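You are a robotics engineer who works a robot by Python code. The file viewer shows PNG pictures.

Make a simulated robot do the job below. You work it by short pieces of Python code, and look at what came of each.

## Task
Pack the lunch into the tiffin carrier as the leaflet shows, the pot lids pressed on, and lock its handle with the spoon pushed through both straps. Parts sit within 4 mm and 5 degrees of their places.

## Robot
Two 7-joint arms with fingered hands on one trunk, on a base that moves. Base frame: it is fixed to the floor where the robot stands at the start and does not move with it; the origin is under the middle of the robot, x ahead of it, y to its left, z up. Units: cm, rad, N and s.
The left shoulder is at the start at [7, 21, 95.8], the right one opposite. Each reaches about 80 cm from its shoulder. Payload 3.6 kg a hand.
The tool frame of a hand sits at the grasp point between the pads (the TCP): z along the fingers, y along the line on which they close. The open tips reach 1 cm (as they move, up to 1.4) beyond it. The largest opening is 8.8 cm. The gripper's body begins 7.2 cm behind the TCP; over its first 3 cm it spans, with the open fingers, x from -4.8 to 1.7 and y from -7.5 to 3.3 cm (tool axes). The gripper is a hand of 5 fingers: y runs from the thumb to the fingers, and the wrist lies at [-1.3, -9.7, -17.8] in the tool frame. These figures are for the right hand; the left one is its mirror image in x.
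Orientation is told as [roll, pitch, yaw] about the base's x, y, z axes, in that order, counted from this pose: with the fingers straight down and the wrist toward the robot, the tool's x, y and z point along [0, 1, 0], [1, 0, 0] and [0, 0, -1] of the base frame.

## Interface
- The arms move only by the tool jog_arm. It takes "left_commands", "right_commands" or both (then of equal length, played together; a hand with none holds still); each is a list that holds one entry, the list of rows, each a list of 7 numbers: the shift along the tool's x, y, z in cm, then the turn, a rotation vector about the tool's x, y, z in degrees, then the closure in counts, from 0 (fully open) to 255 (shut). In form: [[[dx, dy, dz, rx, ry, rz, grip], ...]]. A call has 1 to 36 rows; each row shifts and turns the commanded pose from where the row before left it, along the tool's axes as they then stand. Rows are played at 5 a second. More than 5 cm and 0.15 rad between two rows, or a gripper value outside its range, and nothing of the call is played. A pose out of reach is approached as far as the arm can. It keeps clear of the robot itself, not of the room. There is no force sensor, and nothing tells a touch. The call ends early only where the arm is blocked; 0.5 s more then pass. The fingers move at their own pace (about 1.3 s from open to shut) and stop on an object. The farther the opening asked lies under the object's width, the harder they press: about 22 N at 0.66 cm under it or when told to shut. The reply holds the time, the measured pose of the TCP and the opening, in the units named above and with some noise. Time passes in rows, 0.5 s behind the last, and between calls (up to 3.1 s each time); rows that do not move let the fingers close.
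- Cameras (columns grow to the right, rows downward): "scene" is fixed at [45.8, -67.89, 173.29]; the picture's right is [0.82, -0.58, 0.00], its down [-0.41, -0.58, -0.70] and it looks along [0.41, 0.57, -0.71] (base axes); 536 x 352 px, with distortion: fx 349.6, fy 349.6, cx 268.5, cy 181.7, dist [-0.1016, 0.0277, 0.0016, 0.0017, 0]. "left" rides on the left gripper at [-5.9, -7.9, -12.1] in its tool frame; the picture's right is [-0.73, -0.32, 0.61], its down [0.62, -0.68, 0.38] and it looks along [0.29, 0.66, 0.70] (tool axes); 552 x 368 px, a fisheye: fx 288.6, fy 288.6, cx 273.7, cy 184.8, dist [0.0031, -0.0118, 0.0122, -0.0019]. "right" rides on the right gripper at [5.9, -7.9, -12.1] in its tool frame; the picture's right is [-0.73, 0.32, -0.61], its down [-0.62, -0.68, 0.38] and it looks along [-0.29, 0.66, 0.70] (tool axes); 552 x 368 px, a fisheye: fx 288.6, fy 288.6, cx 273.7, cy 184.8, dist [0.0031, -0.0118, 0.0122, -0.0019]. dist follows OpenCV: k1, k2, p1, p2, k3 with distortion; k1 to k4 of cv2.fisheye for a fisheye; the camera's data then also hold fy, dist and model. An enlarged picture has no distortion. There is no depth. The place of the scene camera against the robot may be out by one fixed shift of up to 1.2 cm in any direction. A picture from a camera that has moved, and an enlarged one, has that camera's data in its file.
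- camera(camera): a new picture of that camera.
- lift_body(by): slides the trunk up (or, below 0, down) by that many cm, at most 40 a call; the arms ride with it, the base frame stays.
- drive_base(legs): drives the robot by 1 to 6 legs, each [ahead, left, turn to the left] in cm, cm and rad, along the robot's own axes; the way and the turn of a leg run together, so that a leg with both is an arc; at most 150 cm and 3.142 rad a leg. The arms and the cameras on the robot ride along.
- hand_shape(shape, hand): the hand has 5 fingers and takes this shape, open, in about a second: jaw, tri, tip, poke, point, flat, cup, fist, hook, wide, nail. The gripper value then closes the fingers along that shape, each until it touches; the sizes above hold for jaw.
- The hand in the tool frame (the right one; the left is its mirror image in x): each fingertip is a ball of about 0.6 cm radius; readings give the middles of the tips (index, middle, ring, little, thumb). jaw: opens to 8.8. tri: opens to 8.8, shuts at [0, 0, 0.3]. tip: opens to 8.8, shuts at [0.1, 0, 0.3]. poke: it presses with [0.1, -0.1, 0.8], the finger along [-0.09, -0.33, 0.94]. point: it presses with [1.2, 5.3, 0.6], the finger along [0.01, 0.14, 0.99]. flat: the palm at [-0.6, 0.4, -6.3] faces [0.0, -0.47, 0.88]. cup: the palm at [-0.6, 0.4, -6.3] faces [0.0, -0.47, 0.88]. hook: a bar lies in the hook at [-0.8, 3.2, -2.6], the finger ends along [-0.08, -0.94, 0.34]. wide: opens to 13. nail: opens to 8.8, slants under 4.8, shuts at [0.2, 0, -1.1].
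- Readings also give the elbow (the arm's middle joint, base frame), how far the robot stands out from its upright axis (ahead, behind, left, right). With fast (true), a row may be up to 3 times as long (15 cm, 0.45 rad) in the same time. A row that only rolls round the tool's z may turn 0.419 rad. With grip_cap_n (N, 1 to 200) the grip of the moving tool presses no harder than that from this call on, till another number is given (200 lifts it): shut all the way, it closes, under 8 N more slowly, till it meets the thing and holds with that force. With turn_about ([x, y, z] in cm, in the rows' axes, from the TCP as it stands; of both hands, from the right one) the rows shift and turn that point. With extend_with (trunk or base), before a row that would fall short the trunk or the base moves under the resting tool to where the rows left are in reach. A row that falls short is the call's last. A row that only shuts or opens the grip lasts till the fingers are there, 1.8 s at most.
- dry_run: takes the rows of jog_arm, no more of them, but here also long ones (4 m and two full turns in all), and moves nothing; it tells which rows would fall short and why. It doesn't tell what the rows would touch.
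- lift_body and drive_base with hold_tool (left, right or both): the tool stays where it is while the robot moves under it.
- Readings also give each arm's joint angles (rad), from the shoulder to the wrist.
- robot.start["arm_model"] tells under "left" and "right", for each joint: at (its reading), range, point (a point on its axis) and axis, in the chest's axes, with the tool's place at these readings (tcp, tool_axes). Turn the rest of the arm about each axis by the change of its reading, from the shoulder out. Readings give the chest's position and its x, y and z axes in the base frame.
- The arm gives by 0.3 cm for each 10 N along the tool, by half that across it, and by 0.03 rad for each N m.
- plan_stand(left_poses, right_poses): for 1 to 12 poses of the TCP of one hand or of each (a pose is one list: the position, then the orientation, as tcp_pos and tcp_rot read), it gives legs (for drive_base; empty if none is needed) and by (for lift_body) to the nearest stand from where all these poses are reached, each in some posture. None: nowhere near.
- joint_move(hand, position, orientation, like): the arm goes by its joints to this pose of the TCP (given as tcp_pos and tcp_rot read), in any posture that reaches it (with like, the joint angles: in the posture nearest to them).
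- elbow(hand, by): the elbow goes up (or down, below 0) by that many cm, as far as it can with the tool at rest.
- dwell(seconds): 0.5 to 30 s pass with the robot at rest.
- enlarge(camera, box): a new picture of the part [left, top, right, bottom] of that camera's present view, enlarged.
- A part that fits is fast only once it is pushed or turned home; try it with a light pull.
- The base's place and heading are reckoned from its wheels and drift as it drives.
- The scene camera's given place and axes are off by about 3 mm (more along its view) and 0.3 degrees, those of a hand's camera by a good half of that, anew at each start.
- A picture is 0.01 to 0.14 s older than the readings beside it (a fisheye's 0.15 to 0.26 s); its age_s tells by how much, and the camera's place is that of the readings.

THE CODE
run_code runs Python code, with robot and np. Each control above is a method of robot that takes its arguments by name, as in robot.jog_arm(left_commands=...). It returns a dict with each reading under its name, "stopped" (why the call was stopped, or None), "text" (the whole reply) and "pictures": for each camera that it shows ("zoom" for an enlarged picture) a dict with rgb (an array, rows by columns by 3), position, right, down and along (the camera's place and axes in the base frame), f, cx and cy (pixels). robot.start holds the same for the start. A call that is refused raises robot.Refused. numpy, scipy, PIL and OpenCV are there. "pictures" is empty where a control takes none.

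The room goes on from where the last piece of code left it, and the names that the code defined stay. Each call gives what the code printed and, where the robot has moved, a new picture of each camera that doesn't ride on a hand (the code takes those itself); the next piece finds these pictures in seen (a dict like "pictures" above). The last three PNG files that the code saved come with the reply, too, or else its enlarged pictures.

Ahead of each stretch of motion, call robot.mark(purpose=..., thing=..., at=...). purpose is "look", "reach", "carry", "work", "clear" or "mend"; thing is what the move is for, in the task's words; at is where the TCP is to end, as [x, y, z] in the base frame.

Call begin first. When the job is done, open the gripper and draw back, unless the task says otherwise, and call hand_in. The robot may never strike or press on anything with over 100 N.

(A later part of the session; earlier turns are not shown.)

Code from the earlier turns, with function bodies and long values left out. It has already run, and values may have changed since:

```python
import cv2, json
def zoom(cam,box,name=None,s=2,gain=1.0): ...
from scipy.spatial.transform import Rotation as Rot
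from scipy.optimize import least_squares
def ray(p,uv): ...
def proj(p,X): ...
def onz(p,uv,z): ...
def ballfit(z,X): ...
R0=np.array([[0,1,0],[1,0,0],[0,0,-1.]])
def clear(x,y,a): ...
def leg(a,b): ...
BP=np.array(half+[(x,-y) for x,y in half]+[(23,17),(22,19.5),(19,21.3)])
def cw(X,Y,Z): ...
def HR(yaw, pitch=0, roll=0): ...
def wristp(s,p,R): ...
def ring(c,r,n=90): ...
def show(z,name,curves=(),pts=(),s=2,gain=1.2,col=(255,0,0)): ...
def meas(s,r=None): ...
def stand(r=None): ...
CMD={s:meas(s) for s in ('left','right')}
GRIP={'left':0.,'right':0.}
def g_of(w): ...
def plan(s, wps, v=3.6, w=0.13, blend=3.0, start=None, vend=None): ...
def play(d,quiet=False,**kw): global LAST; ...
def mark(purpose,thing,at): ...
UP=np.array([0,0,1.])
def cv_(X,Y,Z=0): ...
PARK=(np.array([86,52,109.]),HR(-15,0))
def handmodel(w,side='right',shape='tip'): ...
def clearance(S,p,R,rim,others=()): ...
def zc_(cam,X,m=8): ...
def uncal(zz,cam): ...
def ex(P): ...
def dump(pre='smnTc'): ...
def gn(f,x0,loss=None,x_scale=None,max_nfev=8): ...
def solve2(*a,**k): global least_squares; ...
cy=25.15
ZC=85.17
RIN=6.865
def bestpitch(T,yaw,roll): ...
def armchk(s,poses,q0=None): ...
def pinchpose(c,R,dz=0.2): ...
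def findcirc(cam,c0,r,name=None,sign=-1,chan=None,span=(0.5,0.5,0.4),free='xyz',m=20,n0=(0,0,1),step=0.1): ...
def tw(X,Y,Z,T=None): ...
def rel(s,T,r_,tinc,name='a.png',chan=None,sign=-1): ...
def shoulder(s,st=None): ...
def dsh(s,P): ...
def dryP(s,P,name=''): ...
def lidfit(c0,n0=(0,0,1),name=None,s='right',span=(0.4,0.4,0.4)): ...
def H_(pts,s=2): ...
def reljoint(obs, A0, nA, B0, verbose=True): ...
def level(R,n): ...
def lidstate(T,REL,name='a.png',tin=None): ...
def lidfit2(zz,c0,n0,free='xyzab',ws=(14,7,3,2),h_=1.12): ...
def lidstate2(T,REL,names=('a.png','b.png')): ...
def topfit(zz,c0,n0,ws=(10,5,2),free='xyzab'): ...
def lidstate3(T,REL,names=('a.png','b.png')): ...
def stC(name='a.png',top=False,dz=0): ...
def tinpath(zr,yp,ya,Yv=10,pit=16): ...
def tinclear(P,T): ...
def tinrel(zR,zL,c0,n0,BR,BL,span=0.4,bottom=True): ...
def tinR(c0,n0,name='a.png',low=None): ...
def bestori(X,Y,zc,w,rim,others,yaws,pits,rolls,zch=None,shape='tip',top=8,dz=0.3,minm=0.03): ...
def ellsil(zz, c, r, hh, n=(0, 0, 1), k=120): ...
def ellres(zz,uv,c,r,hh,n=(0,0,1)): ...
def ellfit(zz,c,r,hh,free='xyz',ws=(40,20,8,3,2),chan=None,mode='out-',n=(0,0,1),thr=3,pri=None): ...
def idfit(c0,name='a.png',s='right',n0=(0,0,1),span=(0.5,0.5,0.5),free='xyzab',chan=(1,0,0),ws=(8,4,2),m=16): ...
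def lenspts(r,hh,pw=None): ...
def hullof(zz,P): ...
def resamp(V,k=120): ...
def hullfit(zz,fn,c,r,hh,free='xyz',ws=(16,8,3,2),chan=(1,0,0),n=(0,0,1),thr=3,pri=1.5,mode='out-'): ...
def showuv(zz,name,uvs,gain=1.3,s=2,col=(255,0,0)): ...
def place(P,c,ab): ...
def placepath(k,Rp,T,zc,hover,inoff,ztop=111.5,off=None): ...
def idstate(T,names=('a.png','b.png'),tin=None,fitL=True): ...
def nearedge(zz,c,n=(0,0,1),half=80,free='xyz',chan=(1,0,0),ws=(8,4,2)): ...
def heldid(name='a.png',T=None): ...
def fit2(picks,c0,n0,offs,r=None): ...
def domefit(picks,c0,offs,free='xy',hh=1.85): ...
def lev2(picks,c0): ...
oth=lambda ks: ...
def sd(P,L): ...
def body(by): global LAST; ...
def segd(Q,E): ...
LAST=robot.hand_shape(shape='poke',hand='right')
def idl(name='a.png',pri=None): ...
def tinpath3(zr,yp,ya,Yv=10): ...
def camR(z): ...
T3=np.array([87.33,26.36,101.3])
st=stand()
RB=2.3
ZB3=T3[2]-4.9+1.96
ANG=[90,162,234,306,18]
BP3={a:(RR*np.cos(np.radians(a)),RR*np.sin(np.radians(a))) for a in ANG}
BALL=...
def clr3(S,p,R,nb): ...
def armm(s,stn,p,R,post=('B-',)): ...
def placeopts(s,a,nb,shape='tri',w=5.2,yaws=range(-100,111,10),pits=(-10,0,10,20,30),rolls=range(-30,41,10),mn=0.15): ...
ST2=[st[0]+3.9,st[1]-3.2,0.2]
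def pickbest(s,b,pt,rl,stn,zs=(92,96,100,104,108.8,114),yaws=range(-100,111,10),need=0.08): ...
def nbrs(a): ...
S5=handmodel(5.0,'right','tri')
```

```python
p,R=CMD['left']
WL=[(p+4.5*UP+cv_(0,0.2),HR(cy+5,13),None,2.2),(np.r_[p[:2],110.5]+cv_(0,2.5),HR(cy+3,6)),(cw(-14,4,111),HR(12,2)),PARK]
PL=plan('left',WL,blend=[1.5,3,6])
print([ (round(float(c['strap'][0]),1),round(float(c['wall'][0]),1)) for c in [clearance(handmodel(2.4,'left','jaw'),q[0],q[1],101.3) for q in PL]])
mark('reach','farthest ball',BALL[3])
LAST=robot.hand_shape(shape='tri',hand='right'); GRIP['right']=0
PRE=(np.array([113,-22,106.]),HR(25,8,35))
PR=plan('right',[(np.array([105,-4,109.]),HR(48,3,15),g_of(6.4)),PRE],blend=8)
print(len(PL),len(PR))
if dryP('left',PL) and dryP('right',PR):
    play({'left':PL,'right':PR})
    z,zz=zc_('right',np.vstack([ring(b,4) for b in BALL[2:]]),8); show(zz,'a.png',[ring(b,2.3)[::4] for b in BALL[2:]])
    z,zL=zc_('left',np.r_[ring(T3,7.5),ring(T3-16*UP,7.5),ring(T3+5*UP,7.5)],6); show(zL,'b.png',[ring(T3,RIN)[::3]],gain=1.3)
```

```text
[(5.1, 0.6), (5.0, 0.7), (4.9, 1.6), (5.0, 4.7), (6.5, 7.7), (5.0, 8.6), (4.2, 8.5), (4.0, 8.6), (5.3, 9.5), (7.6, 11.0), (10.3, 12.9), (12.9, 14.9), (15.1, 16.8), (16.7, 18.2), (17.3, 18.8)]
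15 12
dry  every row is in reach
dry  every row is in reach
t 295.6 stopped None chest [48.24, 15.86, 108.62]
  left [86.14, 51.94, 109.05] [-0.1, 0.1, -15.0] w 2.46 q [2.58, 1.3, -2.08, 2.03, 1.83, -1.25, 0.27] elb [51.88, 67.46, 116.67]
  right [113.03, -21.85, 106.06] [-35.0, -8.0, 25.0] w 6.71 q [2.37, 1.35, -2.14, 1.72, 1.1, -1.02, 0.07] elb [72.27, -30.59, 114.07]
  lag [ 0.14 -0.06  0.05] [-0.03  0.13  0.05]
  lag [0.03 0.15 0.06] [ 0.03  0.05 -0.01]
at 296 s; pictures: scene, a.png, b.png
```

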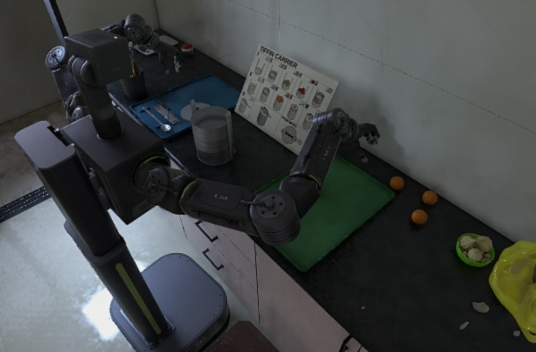

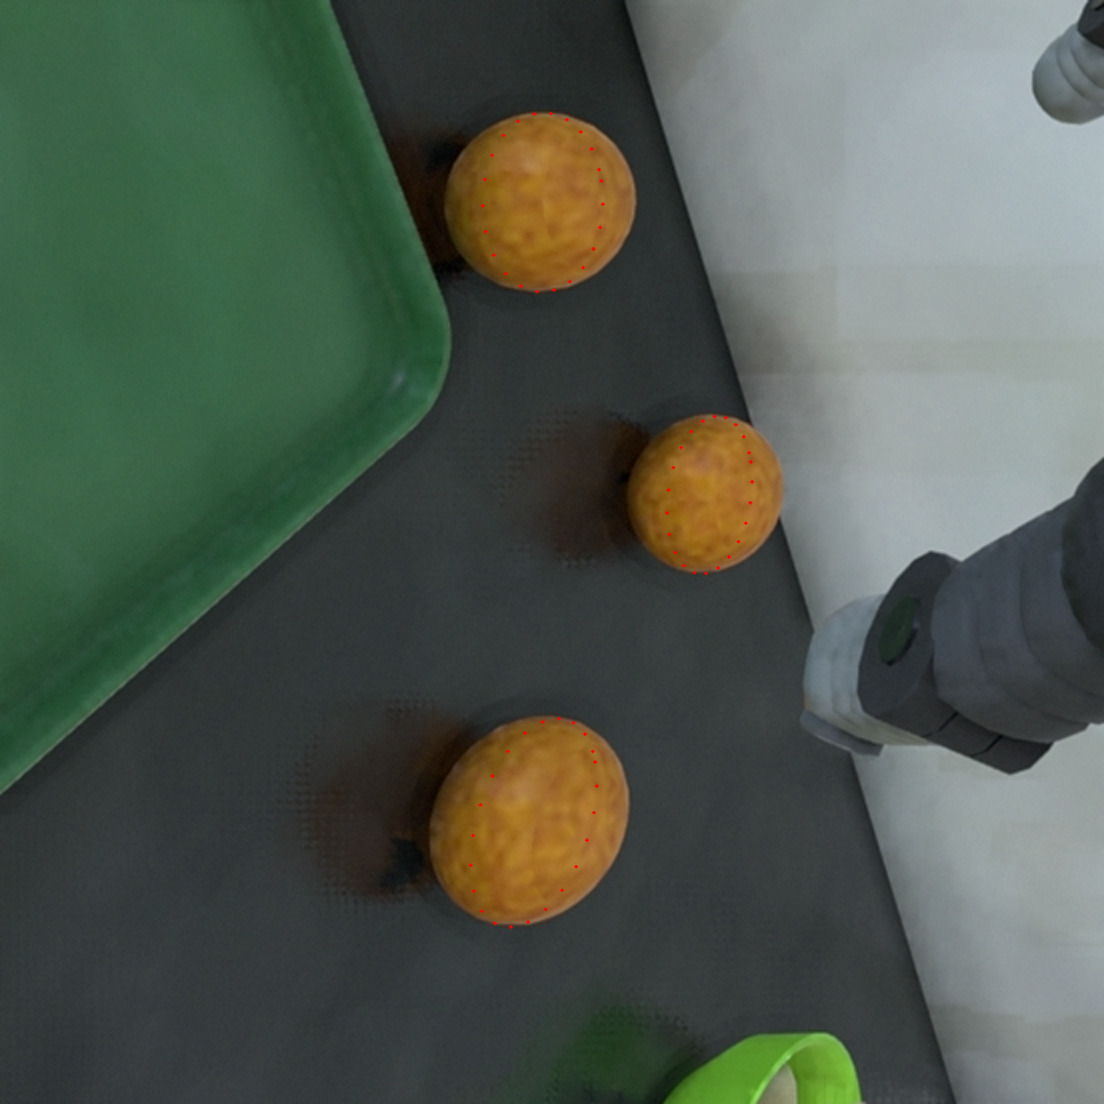

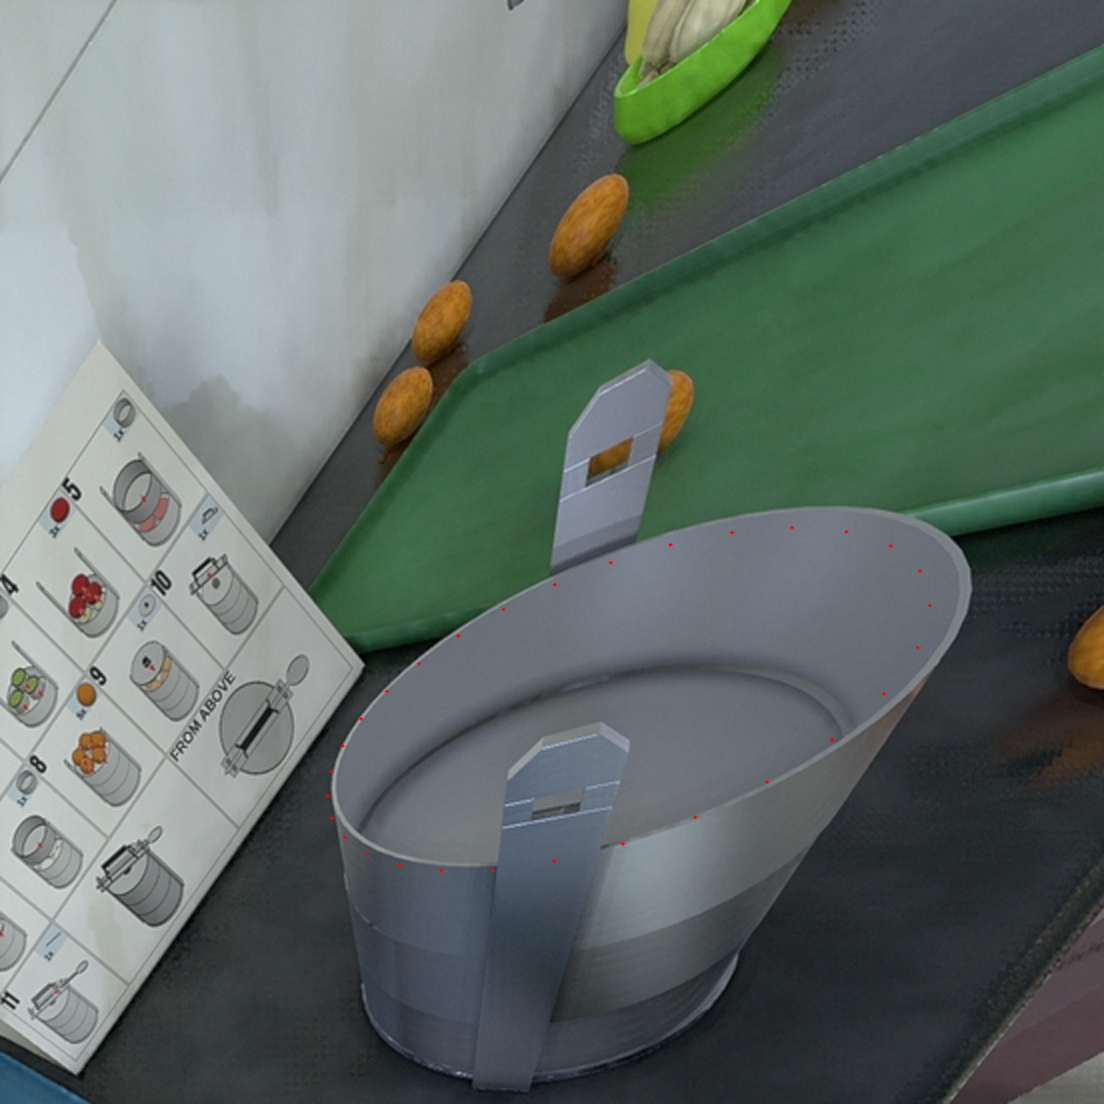

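```python
def ballpos(cam,b,name=None,zc=None,m=14):
    z,zz=zc_(cam,np.vstack([ring(b,2.6),b+2.6*UP,b-2.6*UP]),m); uv,a,e=ballfit(zz,b); d=ray(zz,uv)
    c=zz['position']+d*RB/np.sin(a); c2=onz(zz,uv,b[2] if zc is None else zc)
    print(cam,'by size',np.round(c,2),'on z',np.round(c2,2),'r',round(float(np.linalg.norm(c2-zz['position'])*np.sin(a)),2),'e %.2f'%e)
    if name: show(zz,name,[ellsil(zz,c,RB,RB)[::3]])
    return c,c2,zz
B0=[ballpos('right',b) for b in BALL[2:]]
fL0=findcirc('left',T3,RIN,name='b.png',sign=1,span=(0.6,0.6,0.5),m=6)
lg=leg((48.29,16.13,0.211),(51.9,13.2,0.21)); print(lg, clear(51.9,13.2,0.21))
```

```text
right by size [128.26 -26.06  86.86] on z [127.95 -25.94  87.13] r 2.27 e 1.23
right by size [132.06 -37.26  86.74] on z [131.55 -36.91  87.13] r 2.26 e 0.48
right by size [122.28 -40.16  86.86] on z [122.04 -39.88  87.13] r 2.28 e 0.38
left c [87.069, 26.09, 101.444] r 6.865 n [0.0, 0.0] 85 0.13
[2.9180947668704365, -3.6196304691197594, -0.0010000000000000009] (np.float64(1.7578147634018224), np.float64(1.5043144480793287))
at 296 s; pictures: b.png
```

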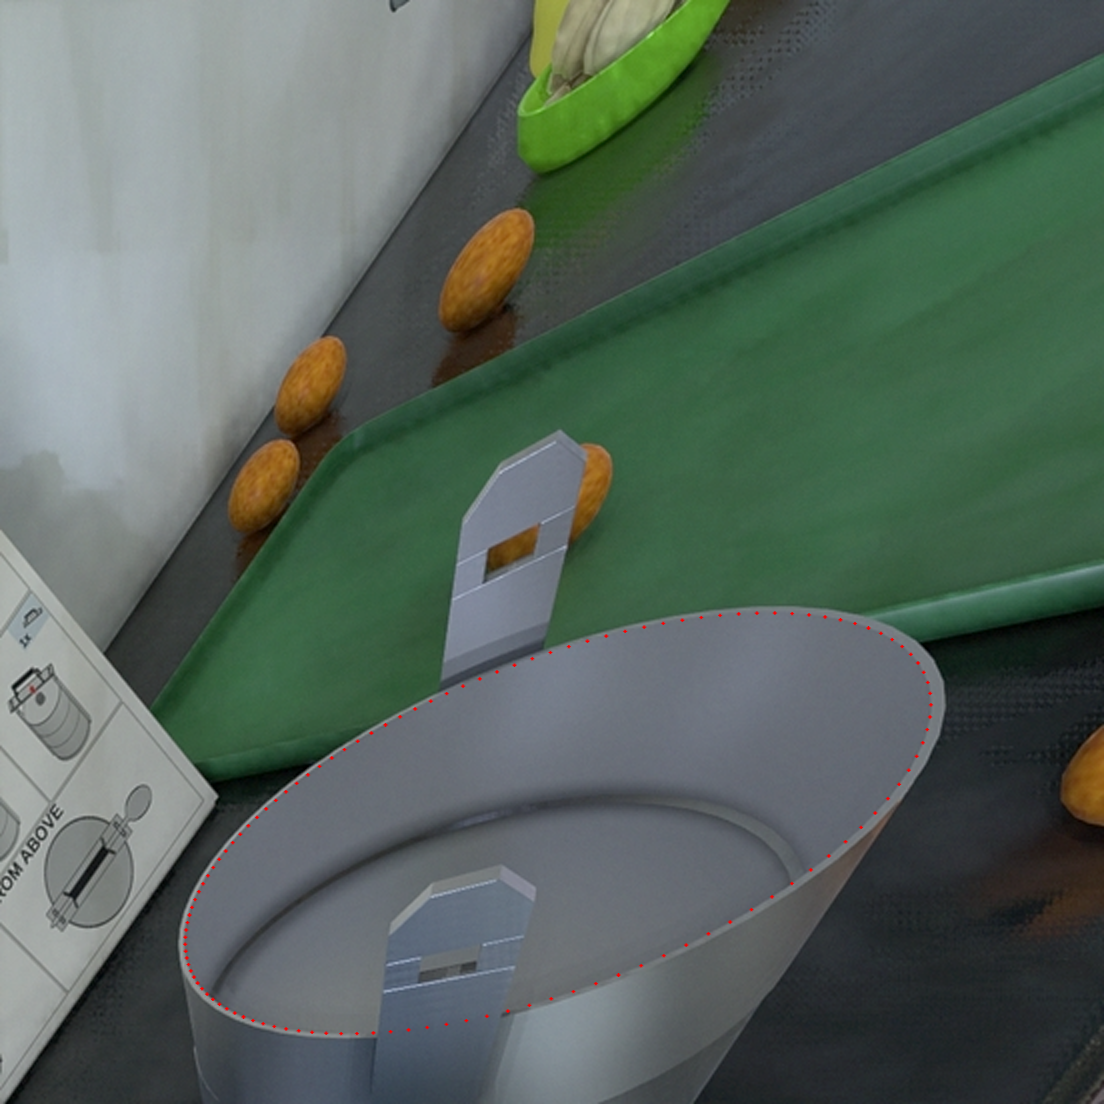

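```python
def drive(legs,**kw):
    global LAST
    a=np.array(LAST['robot x, y, heading']); s0=stand(); LAST=robot.drive_base(legs=legs,**kw); print(LAST['text'].split('\n')[0],LAST['stopped'],a,LAST['robot x, y, heading'])
    for s in ('left','right'):
        print(s,'cmd',CMD[s][0],'meas',meas(s)[0])
mark('reach','farthest ball',BALL[3])
old={s:(CMD[s][0].copy(),CMD[s][1].copy(),meas(s)) for s in CMD}; s_old=stand(); o_old=np.array(LAST['robot x, y, heading'])
drive([[2.92,-3.62,0.0]])
o_new=np.array(LAST['robot x, y, heading']); print(LAST['text'])
```

```text
clock: 298.4 stopped in leg 1: the robot was blocked (the scanner: something stands in the base's way); the commanded pose is now the measured one [48.17 16.09  0.2 ] [49.46, 15.02, 0.2]
left cmd [ 86.  52. 109.] meas [ 87.51  50.94 109.03]
right cmd [113. -22. 106.] meas [114.62 -22.98 106.17]
clock: 298.4
left_tcp_pos: [87.51, 50.94, 109.03]
left_tcp_rot: [-0.001, 0.002, -0.259]
left_grip_width: 2.46
left_shape: jaw
left_fingertips: [[-0.5, 1.83, 0.36], [1.02, 1.77, 0.27], [2.32, 1.78, -0.02], [3.61, 1.98, -1.02], [-0.05, -1.92, 0.24]]
left_joint angles: [2.578, 1.299, -2.084, 2.032, 1.834, -1.251, 0.274]
left_elbow: [53.1, 66.17, 117.05]
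right_tcp_pos: [114.62, -22.98, 106.17]
right_tcp_rot: [-0.61, -0.137, 0.436]
right_grip_width: 6.71
right_shape: tri
right_fingertips: [[0.76, 3.8, 0.44], [-0.75, 3.79, 0.22], [-2.11, -0.68, -4.63], [-3.0, -0.69, -5.23], [-0.02, -3.88, 0.26]]
right_joint angles: [2.368, 1.346, -2.142, 1.716, 1.098, -1.021, 0.066]
right_elbow: [74.37, -31.92, 114.25]
trunk travel left (down, up): [-62.2, 31.8]
robot x, y, heading: [49.46, 15.02, 0.2]
stands out: [61.5, 26.7, 56.9, 56.8]
chest position: [49.78, 14.54, 108.63]
chest axes: [[0.98, 0.1992, -0.002], [-0.1992, 0.98, 0.0003], [0.002, 0.0001, 1.0]]
stopped in leg 1: the robot was blocked (the scanner: something stands in the base's way); the commanded pose is now the measured one
at 298 s; pictures: scene
```

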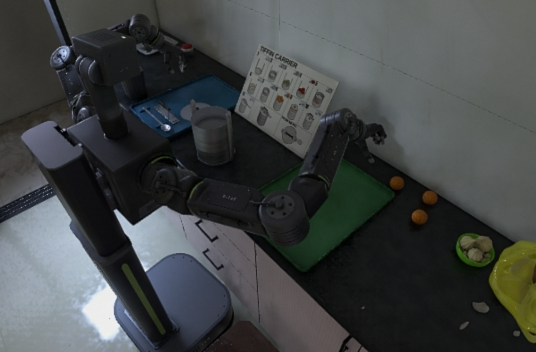

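```python
for s in CMD: CMD[s]=meas(s)
z=zoom('scene',[150,240,290,352],'a.png',gain=1.8)
st=stand(); print(st, BP.min(0),BP.max(0),len(BP)); print(clear(48.29+1.3,16.13-1.07,0.211))
def eul(R): return Rot.from_matrix(R@R0.T).as_euler('xyz').tolist()
print(eul(CMD['right'][1]),LAST['right_tcp_rot'])
b3=np.array([131.7,-37.05,87.1])
for yw,pt,rl in [(25,10,45),(-20,25,0),(20,18,50)]:
    r=robot.plan_stand(right_poses=[list(b3)+eul(HR(yw,pt,rl))]); print(yw,pt,rl,r['text'][:300])
```

```text
[49.78, 14.54, np.float64(0.20053329665000763), 108.63] [-22.8 -22.8] [23.  22.8] 29
(np.float64(3.8456825052096177), np.float64(3.6829437095762225))
[-0.6100000000000002, -0.1369999999999998, 0.43600000000000005] [-0.61, -0.137, 0.436]
25 10 45 legs: None
by: None
-20 25 0 legs: None
by: None
20 18 50 legs: None
by: None
at 298 s; pictures: scene, a.png
```

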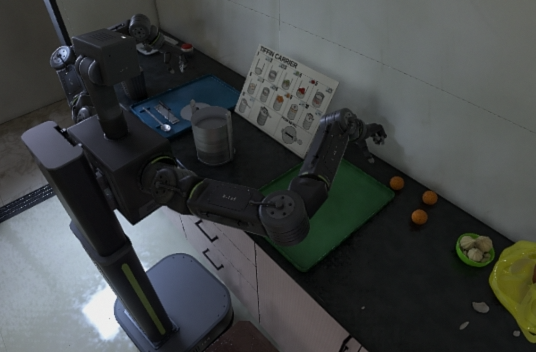

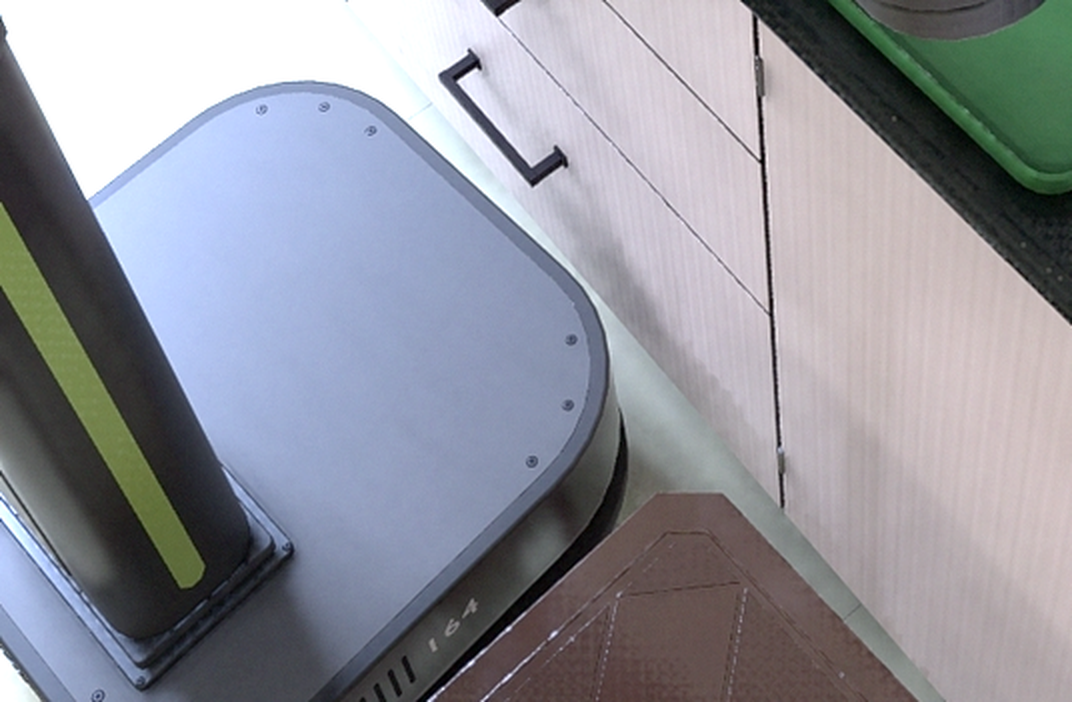

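```python
S6=handmodel(6.2,'right','tri')
def pickclr(S,p,R,others,zf=ZC):
    P=p+S[:,:3]@R.T; r=S[:,3]
    fl=P[:,2]-r-zf; ob=min([(np.linalg.norm(P-o,axis=1)-r).min()-RB for o in others]+[9])
    wl=(134.2+(-0.1-P[:,1])*0.95/11.6-P[:,0]-r).min()
    return fl.min(),int(S[fl.argmin(),4]),ob,wl
sh=shoulder('right'); print(sh,np.linalg.norm((b3-sh)[:2]))
out=[]
for pt in range(5,41,5):
    for rl in range(-50,66,5):
        best=None
        for yw in range(-100,70,5):
            R=HR(yw,pt,rl); p=pinchpose(b3,R,0.3); w_=wristp('right',p,R); d=np.linalg.norm((w_-sh)[:2])
            if best is None or d<best[0]: best=(d,yw,w_[2],p,R)
        d,yw,wz,p,R=best; c=pickclr(S6,p,R,[BALL[2],BALL[4]])
        if d<60 and c[0]>-0.1:
            pl=[]
            for a in ANG:
                bb=max([(min(np.array(clr3(S5,pinchpose(tw(*BP3[a],ZB3,T3),HR(cy+y2,pt,rl),0.3),HR(cy+y2,pt,rl),[]))-[0.5,0,0,0]),y2) for y2 in range(-60,125,5)])
                pl.append('%d:%.2f@%d'%(a,*bb))
            print(pt,rl,'d %.1f yaw %d wz %.1f'%(d,yw,wz),np.round(c,2),*pl)
```

```text
[ 60.63  -4.75 108.63] 78.0684497567802
5 -50 d 60.0 yaw -80 wz 96.9 [ 0.17  1.   -0.7   4.28] 90:-0.43@-60 162:-0.42@0 234:-0.54@75 306:-0.73@-50 18:-0.79@10
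5 60 d 59.7 yaw 30 wz 96.3 [0.35 6.   2.36 1.51] 90:0.38@85 162:-0.70@120 234:-0.69@25 306:-0.67@95 18:0.35@10
10 -50 d 59.5 yaw -75 wz 95.9 [ 0.27  1.   -0.67  3.98] 90:-0.66@110 162:-0.69@70 234:-0.83@-50 306:-0.76@-10 18:-0.78@85
10 55 d 59.9 yaw 25 wz 96.6 [0.74 2.   2.49 1.48] 90:0.46@85 162:-0.74@115 234:-0.69@20 306:-0.65@55 18:0.63@15
15 -50 d 59.0 yaw -75 wz 94.9 [ 0.32  1.   -0.64  4.  ] 90:-0.65@95 162:-0.66@75 234:-0.77@-50 306:-0.73@-55 18:-0.74@100
15 -45 d 59.6 yaw -70 wz 96.1 [ 0.44  2.   -0.05  3.67] 90:-0.34@-60 162:-0.35@5 234:-0.47@80 306:-0.72@120 18:-0.74@10
15 50 d 59.9 yaw 20 wz 96.7 [0.43 2.   2.61 1.49] 90:0.30@80 162:-0.72@110 234:-0.67@25 306:-0.53@60 18:0.60@15
15 55 d 59.4 yaw 25 wz 95.6 [0.02 6.   2.3  1.61] 90:0.05@90 162:-0.70@110 234:-0.71@20 306:-0.61@60 18:0.05@20
20 -50 d 58.6 yaw -75 wz 93.8 [ 0.12  2.   -0.61  4.03] 90:-0.71@115 162:-0.67@75 234:-0.69@-50 306:-0.70@-55 18:-0.70@100
20 -45 d 59.1 yaw -70 wz 95.0 [ 0.13  2.   -0.08  3.71] 90:-0.69@85 162:-0.69@80 234:-0.71@-50 306:-0.75@-35 18:-0.73@100
20 -40 d 59.6 yaw -65 wz 96.0 [0.14 2.   0.53 3.4 ] 90:-0.13@-60 162:-0.04@5 234:-0.13@85 306:-0.53@120 18:-0.69@95
20 45 d 59.9 yaw 15 wz 96.6 [0.13 2.   2.71 1.46] 90:0.18@75 162:-0.67@120 234:-0.55@20 306:-0.54@50 18:0.37@10
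20 50 d 59.4 yaw 20 wz 95.6 [0.12 2.   2.44 1.55] 90:0.36@80 162:-0.75@105 234:-0.67@5 306:-0.54@50 18:0.36@10
at 298 s; pictures: none, as the robot has not moved
```

```python
for a,yws in ((18,(10,15,20,25)),(90,(75,80,85,90))):
    for pt,rl in [(10,55),(15,50),(15,53),(20,50),(10,50),(10,45)]:
        o=[]
        for y2 in yws:
            R=HR(cy+y2,pt,rl); p=pinchpose(tw(*BP3[a],ZB3,T3),R,0.3); c=clr3(S5,p,R,[])
            o.append('%d:(%.1f,%.2f) a'%(y2,c[0],c[1])+'/'.join('%.2f'%armm('right',st[:3]+[zc],p,R) for zc in (96,102,108)))
        print(a,pt,rl,*o)
```

```text
18 10 55 10:(2.4,0.52) a0.00/0.01/0.01 15:(2.1,0.63) a0.05/0.06/0.05 20:(1.9,0.53) a0.12/0.11/0.09 25:(1.6,0.19) a0.11/0.17/0.12
18 15 50 10:(2.4,0.54) a0.03/0.04/0.03 15:(2.1,0.60) a0.10/0.10/0.07 20:(1.9,0.26) a0.11/0.15/0.11 25:(1.6,-0.08) a0.08/0.18/0.14
18 15 53 10:(2.4,0.52) a0.00/0.00/0.00 15:(2.1,0.44) a0.05/0.04/0.02 20:(1.9,0.27) a0.12/0.10/0.06 25:(1.6,-0.08) a0.10/0.15/0.09
18 20 50 10:(2.3,0.39) a0.00/0.00/0.00 15:(2.2,0.32) a0.06/0.04/0.00 20:(1.9,0.01) a0.11/0.09/0.03 25:(1.7,-0.35) a0.09/0.14/0.06
18 10 50 10:(2.4,0.47) a0.06/0.08/0.09 15:(2.1,0.65) a0.12/0.14/0.13 20:(1.9,0.64) a0.10/0.19/0.15 25:(1.6,0.31) a0.08/0.17/0.19
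18 10 45 10:(2.0,0.42) a0.12/0.17/0.14 15:(2.0,0.60) a0.10/0.18/0.17 20:(1.9,0.78) a0.08/0.17/0.20 25:(1.6,0.50) a0.14/0.15/0.20
90 10 55 75:(2.7,0.11) a0.19/0.12/0.09 80:(2.3,0.28) a0.20/0.13/0.10 85:(1.5,0.46) a0.21/0.14/0.12 90:(0.8,0.62) a0.24/0.17/0.14
90 15 50 75:(2.2,0.14) a0.20/0.13/0.10 80:(1.4,0.30) a0.22/0.14/0.12 85:(0.8,0.48) a0.24/0.17/0.14 90:(0.1,0.35) a0.27/0.20/0.18
90 15 53 75:(2.6,0.17) a0.17/0.11/0.09 80:(1.8,0.34) a0.19/0.12/0.10 85:(1.1,0.51) a0.21/0.14/0.12 90:(0.3,0.37) a0.24/0.17/0.15
90 20 50 75:(1.8,0.23) a0.17/0.11/0.09 80:(1.0,0.39) a0.19/0.12/0.11 85:(0.2,0.38) a0.21/0.15/0.14 90:(-0.5,0.09) a0.25/0.19/0.17
90 10 50 75:(2.3,0.06) a0.23/0.16/0.12 80:(1.5,0.23) a0.25/0.17/0.14 85:(0.8,0.41) a0.26/0.19/0.15 90:(0.1,0.60) a0.29/0.21/0.18
90 10 45 75:(1.6,0.01) a0.28/0.20/0.16 80:(0.9,0.18) a0.30/0.21/0.17 85:(0.2,0.36) a0.32/0.24/0.20 90:(-0.1,0.55) a0.35/0.27/0.23
at 298 s; pictures: none, as the robot has not moved
```

```python
pts=H_([(0,793),(200,625),(380,462),(440,395),(451,340),(400,190),(333,0)])
RIMG=np.array([onz(zz,u,86.6) for u in pts]); print(RIMG.round(1))
p,R=CMD['right']; cam=p+R@[6.4,-9,-13.2]
th=np.linspace(0,2*np.pi,40)
z,zs=zc_('scene',np.vstack([ring(cam,7),ring(p,5)]),3); show(zs,'a.png',[ellsil(zs,cam,2,2)[::4]],gain=2.2)
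z,zl=zc_('left',np.vstack([ring(cam,5),cam+5*UP,cam-5*UP]),3); show(zl,'b.png',[ellsil(zl,cam,2,2)[::4]],gain=1.4)
p,R=CMD['left']; cam=p+R@[-6.4,-9,-13.2]
z,zl2=zc_('scene',np.vstack([ring(cam,7),cam+5*UP,cam-5*UP]),3); show(zl2,'c.png',[ellsil(zl2,cam,2,2)[::4]],gain=2.2)
```

```text
[[112.5 -30.2  86.6]
 [116.6 -30.   86.6]
 [121.5 -29.5  86.6]
 [123.6 -29.1  86.6]
 [124.4 -28.   86.6]
 [124.2 -24.1  86.6]
 [123.9 -19.5  86.6]]
at 298 s; pictures: a.png, b.png, c.png
```

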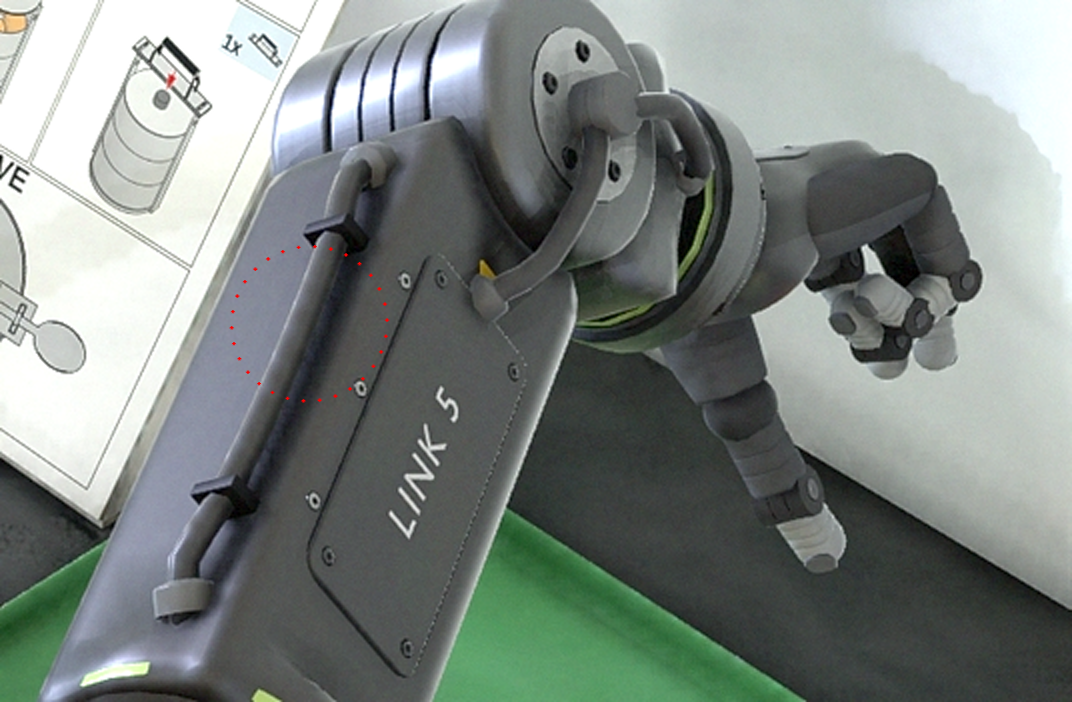

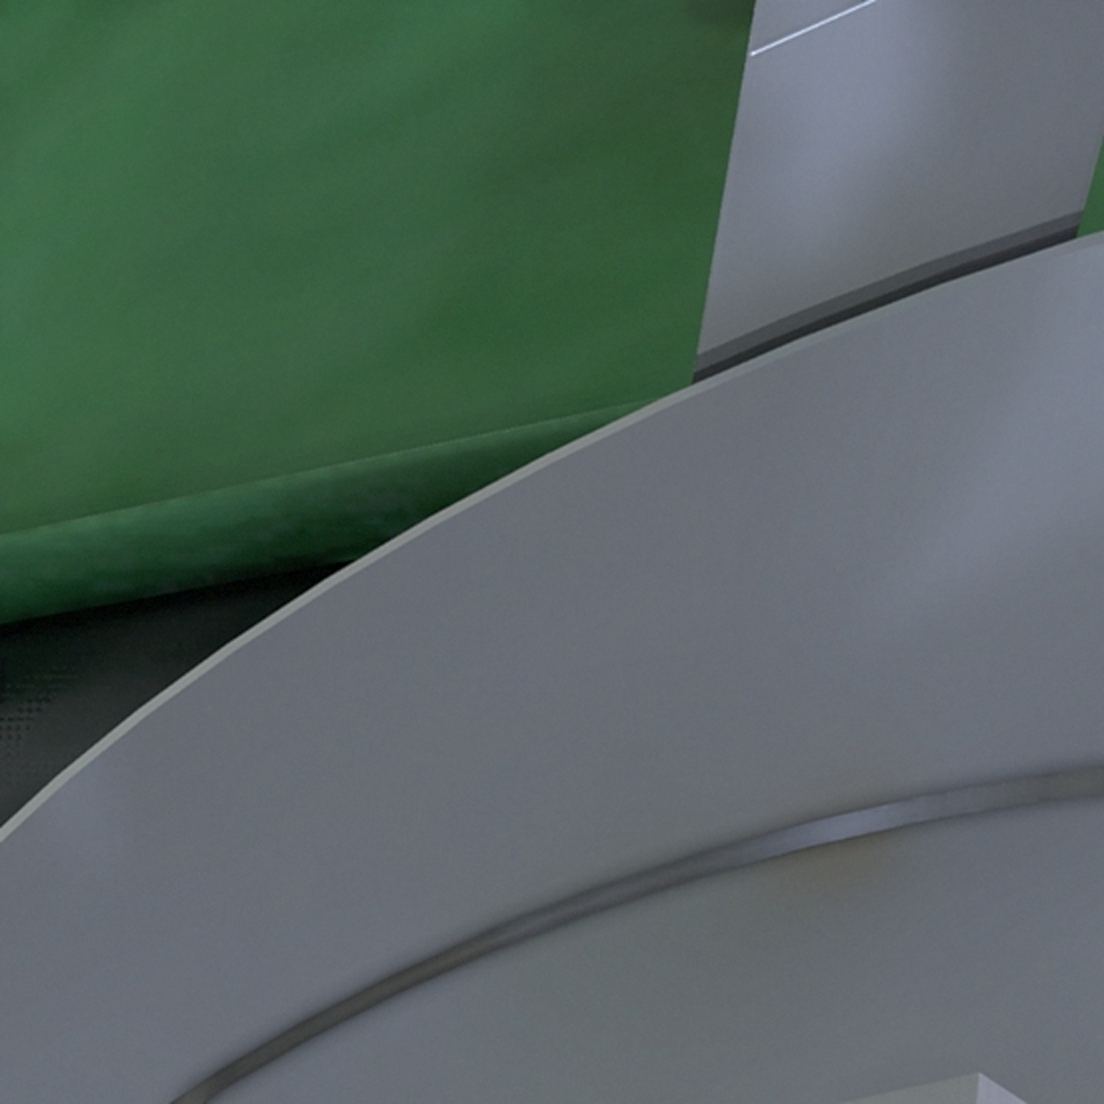

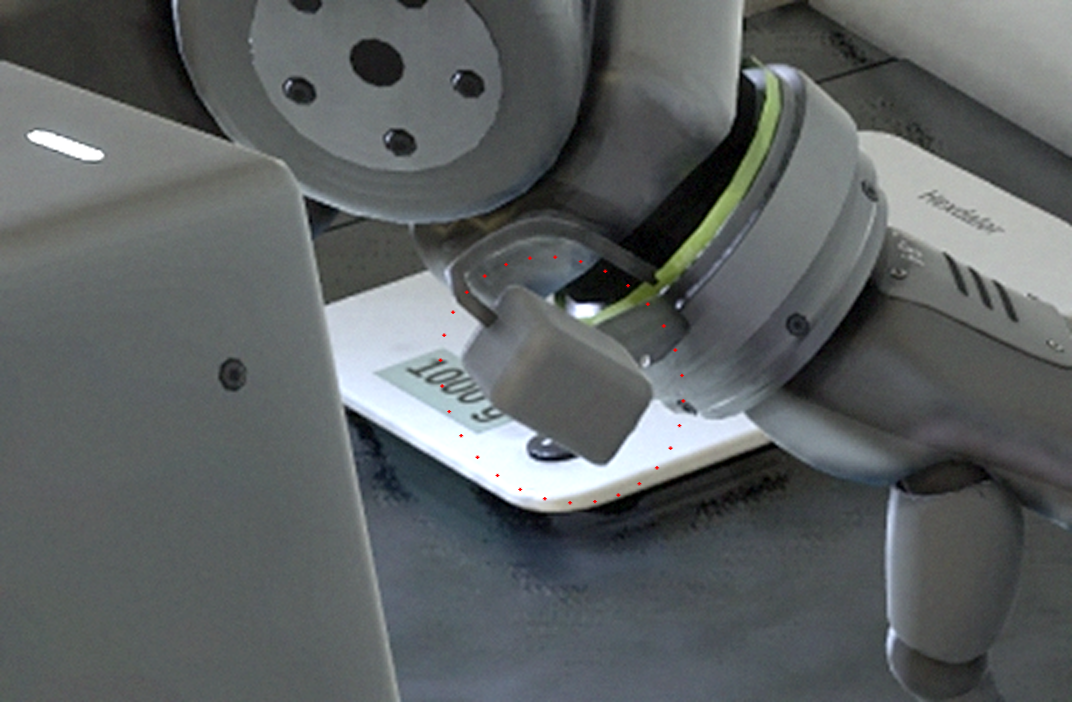

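```python
mark('reach','farthest ball',b3)
body(-9.6); st=stand()
B1=[ballpos('right',b,name=('a.png' if i==1 else None)) for i,b in enumerate(BALL[2:])]
fL1=findcirc('left',fL0['c'],RIN,name='b.png',sign=1,span=(0.6,0.6,0.5),m=6); print(fL1['c']-fL0['c'])
```

```text
t 300.3 stopped None chest [49.8, 14.6, 99.09]
  left [87.47, 50.88, 99.47] [-0.1, 0.1, -14.8] w 2.46 q [2.57, 1.3, -2.08, 2.03, 1.83, -1.25, 0.28] elb [53.39, 66.04, 107.44]
  right [114.55, -23.07, 96.6] [-35.0, -8.0, 25.0] w 6.71 q [2.36, 1.35, -2.14, 1.72, 1.1, -1.02, 0.07] elb [74.26, -31.97, 104.61]
  lag left [-0.04 -0.06  0.04] [0. 0. 0.]
  lag right [-0.07 -0.09  0.03] [ 0.05 -0.1   0.  ]
right by size [128.53 -25.98  86.93] on z [128.17 -25.85  87.13] r 2.27 e 1.65
right by size [134.44 -38.03  85.4 ] on z [131.04 -35.76  87.13] r 2.06 e 19.09
right by size [122.55 -40.12  86.96] on z [122.31 -39.85  87.13] r 2.27 e 0.43
left c [87.298, 26.359, 101.397] r 6.865 n [0.0, 0.0] 61 0.10
[ 0.23  0.27 -0.05]
at 300 s; pictures: scene, a.png, b.png
```

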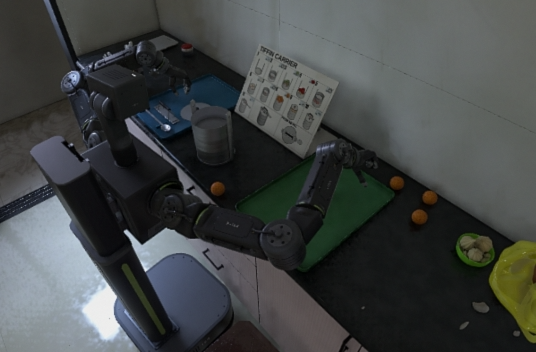

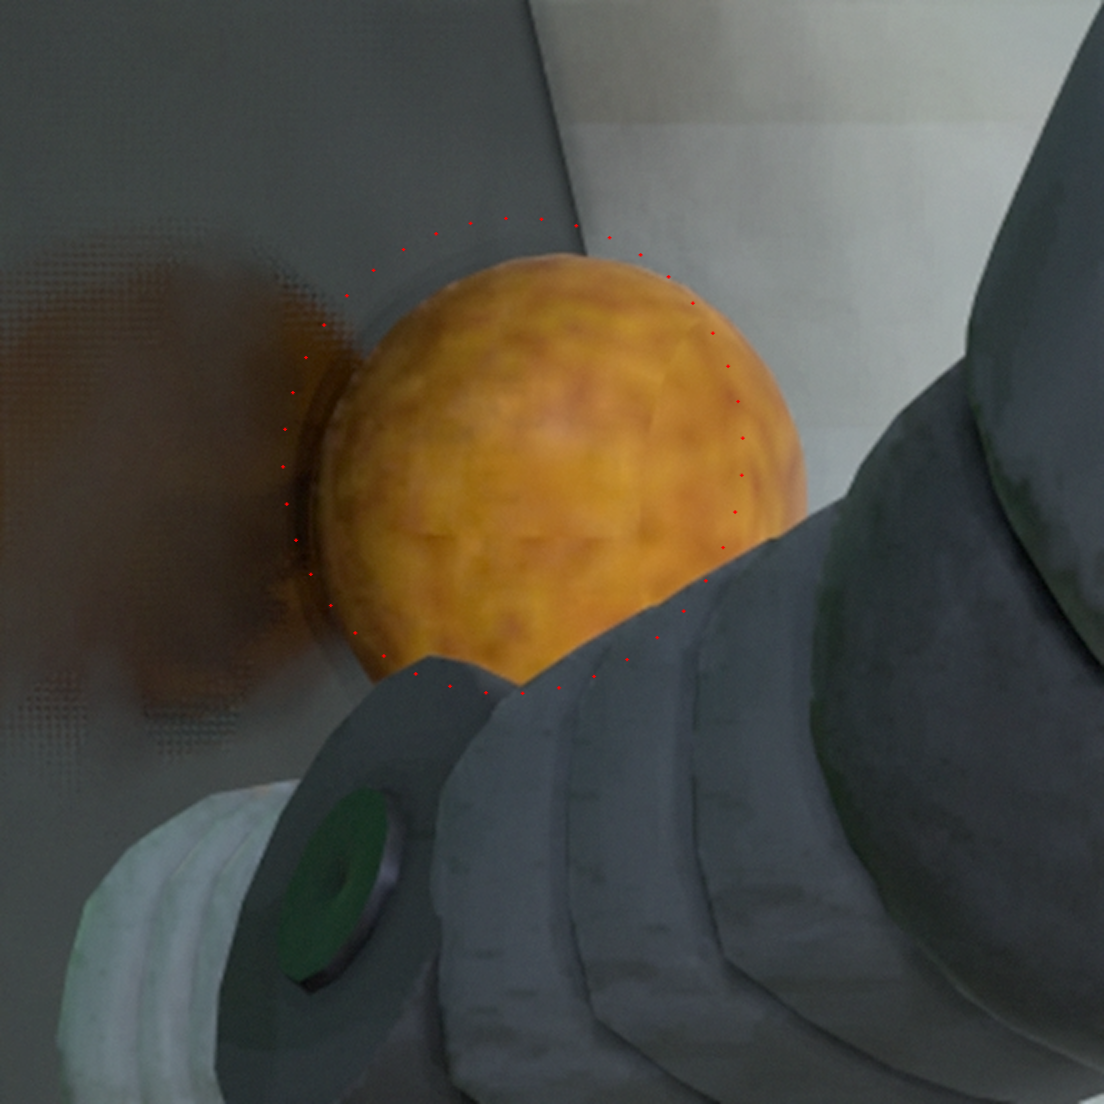

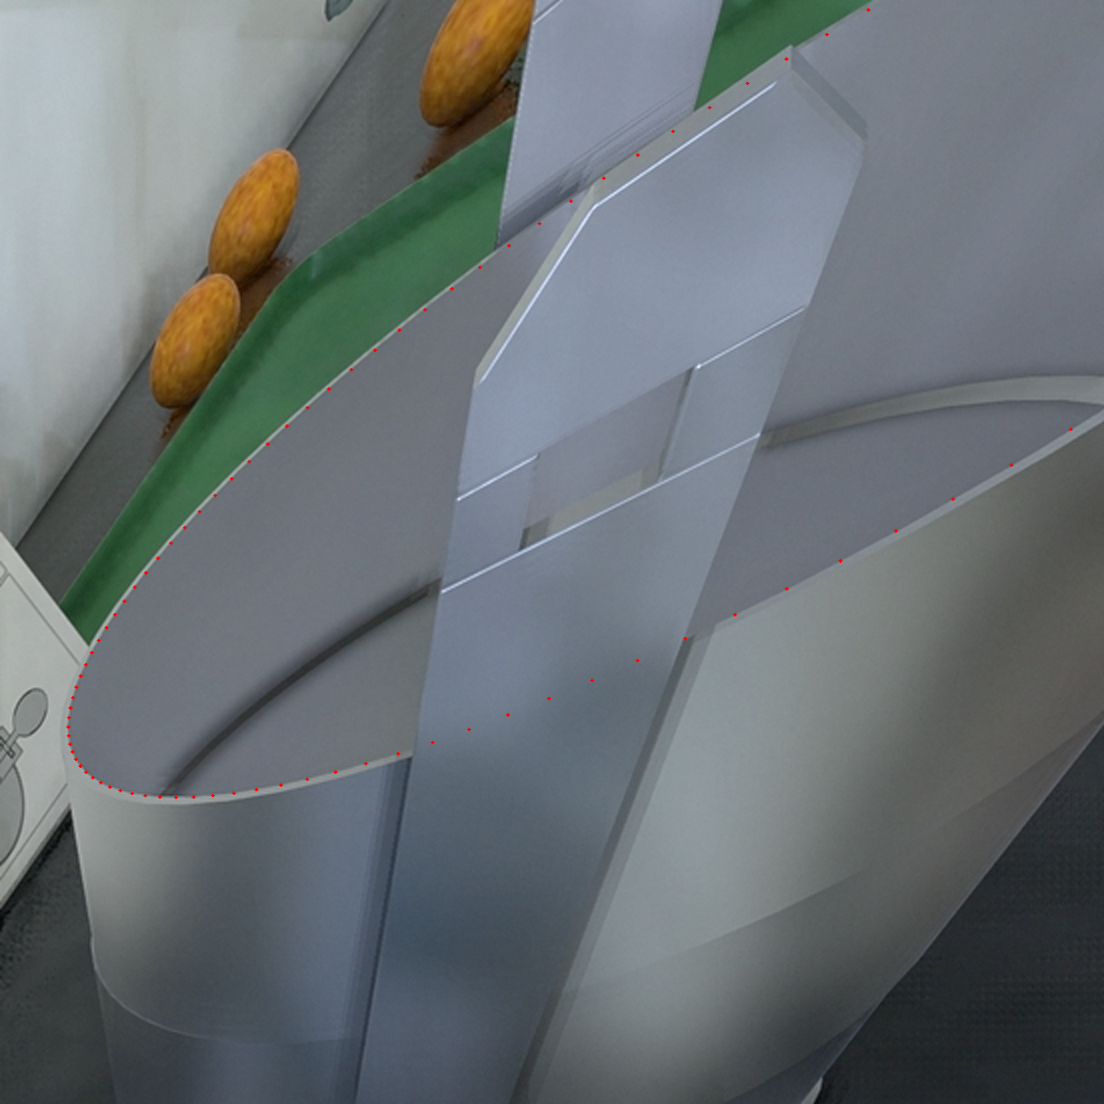

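```python
def conefit(zz,X,tol=1.6,rmin=0.85,rmax=1.15,vmin=45):
    im=cv2.GaussianBlur(zz['rgb'].astype(np.float32),(0,0),1.0); O=(im[...,0]-im[...,2])/(im.sum(2)+30)
    m=((O>0.13)&(im[...,0]>vmin)&(im[...,0]>im[...,1]*1.1)).astype(np.uint8); m=cv2.morphologyEx(m,cv2.MORPH_OPEN,np.ones((3,3)))
    cs,_=cv2.findContours(m,cv2.RETR_LIST,cv2.CHAIN_APPROX_NONE); C=np.vstack([c[:,0,:] for c in cs if len(c)>30]).astype(float)
    D=ray(zz,C); v=X-zz['position']; a0=np.arcsin(RB/np.linalg.norm(v)); v=v/np.linalg.norm(v)
    k=np.abs(np.arccos(np.clip(D@v,-1,1))-a0)<0.45*a0; D=D[k]; C=C[k]; rng=np.random.default_rng(0); best=(0,)
    for it in range(1500):
        q=D[rng.choice(len(D),3,replace=False)]; n=np.cross(q[1]-q[0],q[2]-q[0]); nn=np.linalg.norm(n)
        if nn<1e-9: continue
        n/=nn; n*=np.sign(n@v); a=np.arccos(n@q[0])
        if not rmin<a/a0<rmax or np.arccos(n@v)>0.45*a0: continue
        e=(np.arccos(np.clip(D@n,-1,1))-a)*zz['f']; sc=(np.abs(e)<tol).sum()-0.0*(e>3).sum()
        if sc>best[0]: best=(sc,n,a,np.abs(e)<tol)
    _,n,a,ok=best
    for it in range(2):
        o=least_squares(lambda q:(np.arccos(np.clip(D[ok]@ray(zz,q[:2]),-1,1))-q[2])*zz['f'],[*proj(zz,zz['position']+20*n),a],loss='soft_l1'); n=ray(zz,o.x[:2]); a=o.x[2]
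        ok=np.abs((np.arccos(np.clip(D@n,-1,1))-a)*zz['f'])<tol
    return n,a+0.3/zz['f'],C[ok],float(o.fun.std())
def sphsil(zz,c,r,k=72):
    v=c-zz['position']; L=np.linalg.norm(v); v=v/L; e1=np.cross(v,UP); e1/=np.linalg.norm(e1); e2=np.cross(v,e1); a=np.arcsin(r/L); t=np.linspace(0,2*np.pi,k,endpoint=False)
    return zz['position']+L*np.cos(a)*(np.cos(a)*v+np.sin(a)*(np.outer(np.cos(t),e1)+np.outer(np.sin(t),e2)))
def ballpos(cam,b,name=None,zc=None,m=12,zz=None,**kw):
    if zz is None: z,zz=zc_(cam,np.vstack([ring(b,2.8),b+2.8*UP,b-2.8*UP]),m)
    n,a,uv,e=conefit(zz,b,**kw); c=zz['position']+n*RB/np.sin(a); zc=b[2] if zc is None else zc; c2=zz['position']+n*(zc-zz['position'][2])/n[2]
    print(cam,'by size',np.round(c,2),'on z',np.round(c2,2),'r',round(float(np.linalg.norm(c2-zz['position'])*np.sin(a)),2),'n',len(uv),'e %.2f'%e)
    if name: show(zz,name,[sphsil(zz,c,RB)],col=(0,255,255))
    return dict(c=c,c2=c2,z=zz,n=n,a=a,uv=uv)
F1=[ballpos('right',b,name='abc'[i]+'.png',zz=B1[i][2]) for i,b in enumerate(BALL[2:])]
F0=[ballpos('right',b,zz=B0[i][2]) for i,b in enumerate(BALL[2:])]
```

```text
right by size [128.48 -25.97  86.97] on z [128.19 -25.86  87.13] r 2.28 n 621 e 0.61
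right by size [132.31 -37.17  86.87] on z [131.77 -36.81  87.13] r 2.26 n 256 e 0.39
right by size [122.52 -40.09  86.99] on z [122.33 -39.88  87.13] r 2.28 n 516 e 0.42
right by size [128.35 -26.1   86.81] on z [127.98 -25.95  87.13] r 2.27 n 529 e 0.45
right by size [131.97 -37.19  86.82] on z [131.57 -36.92  87.13] r 2.27 n 452 e 0.51
right by size [122.34 -40.22  86.83] on z [122.07 -39.92  87.13] r 2.27 n 520 e 0.52
at 300 s; pictures: a.png, b.png, c.png
```

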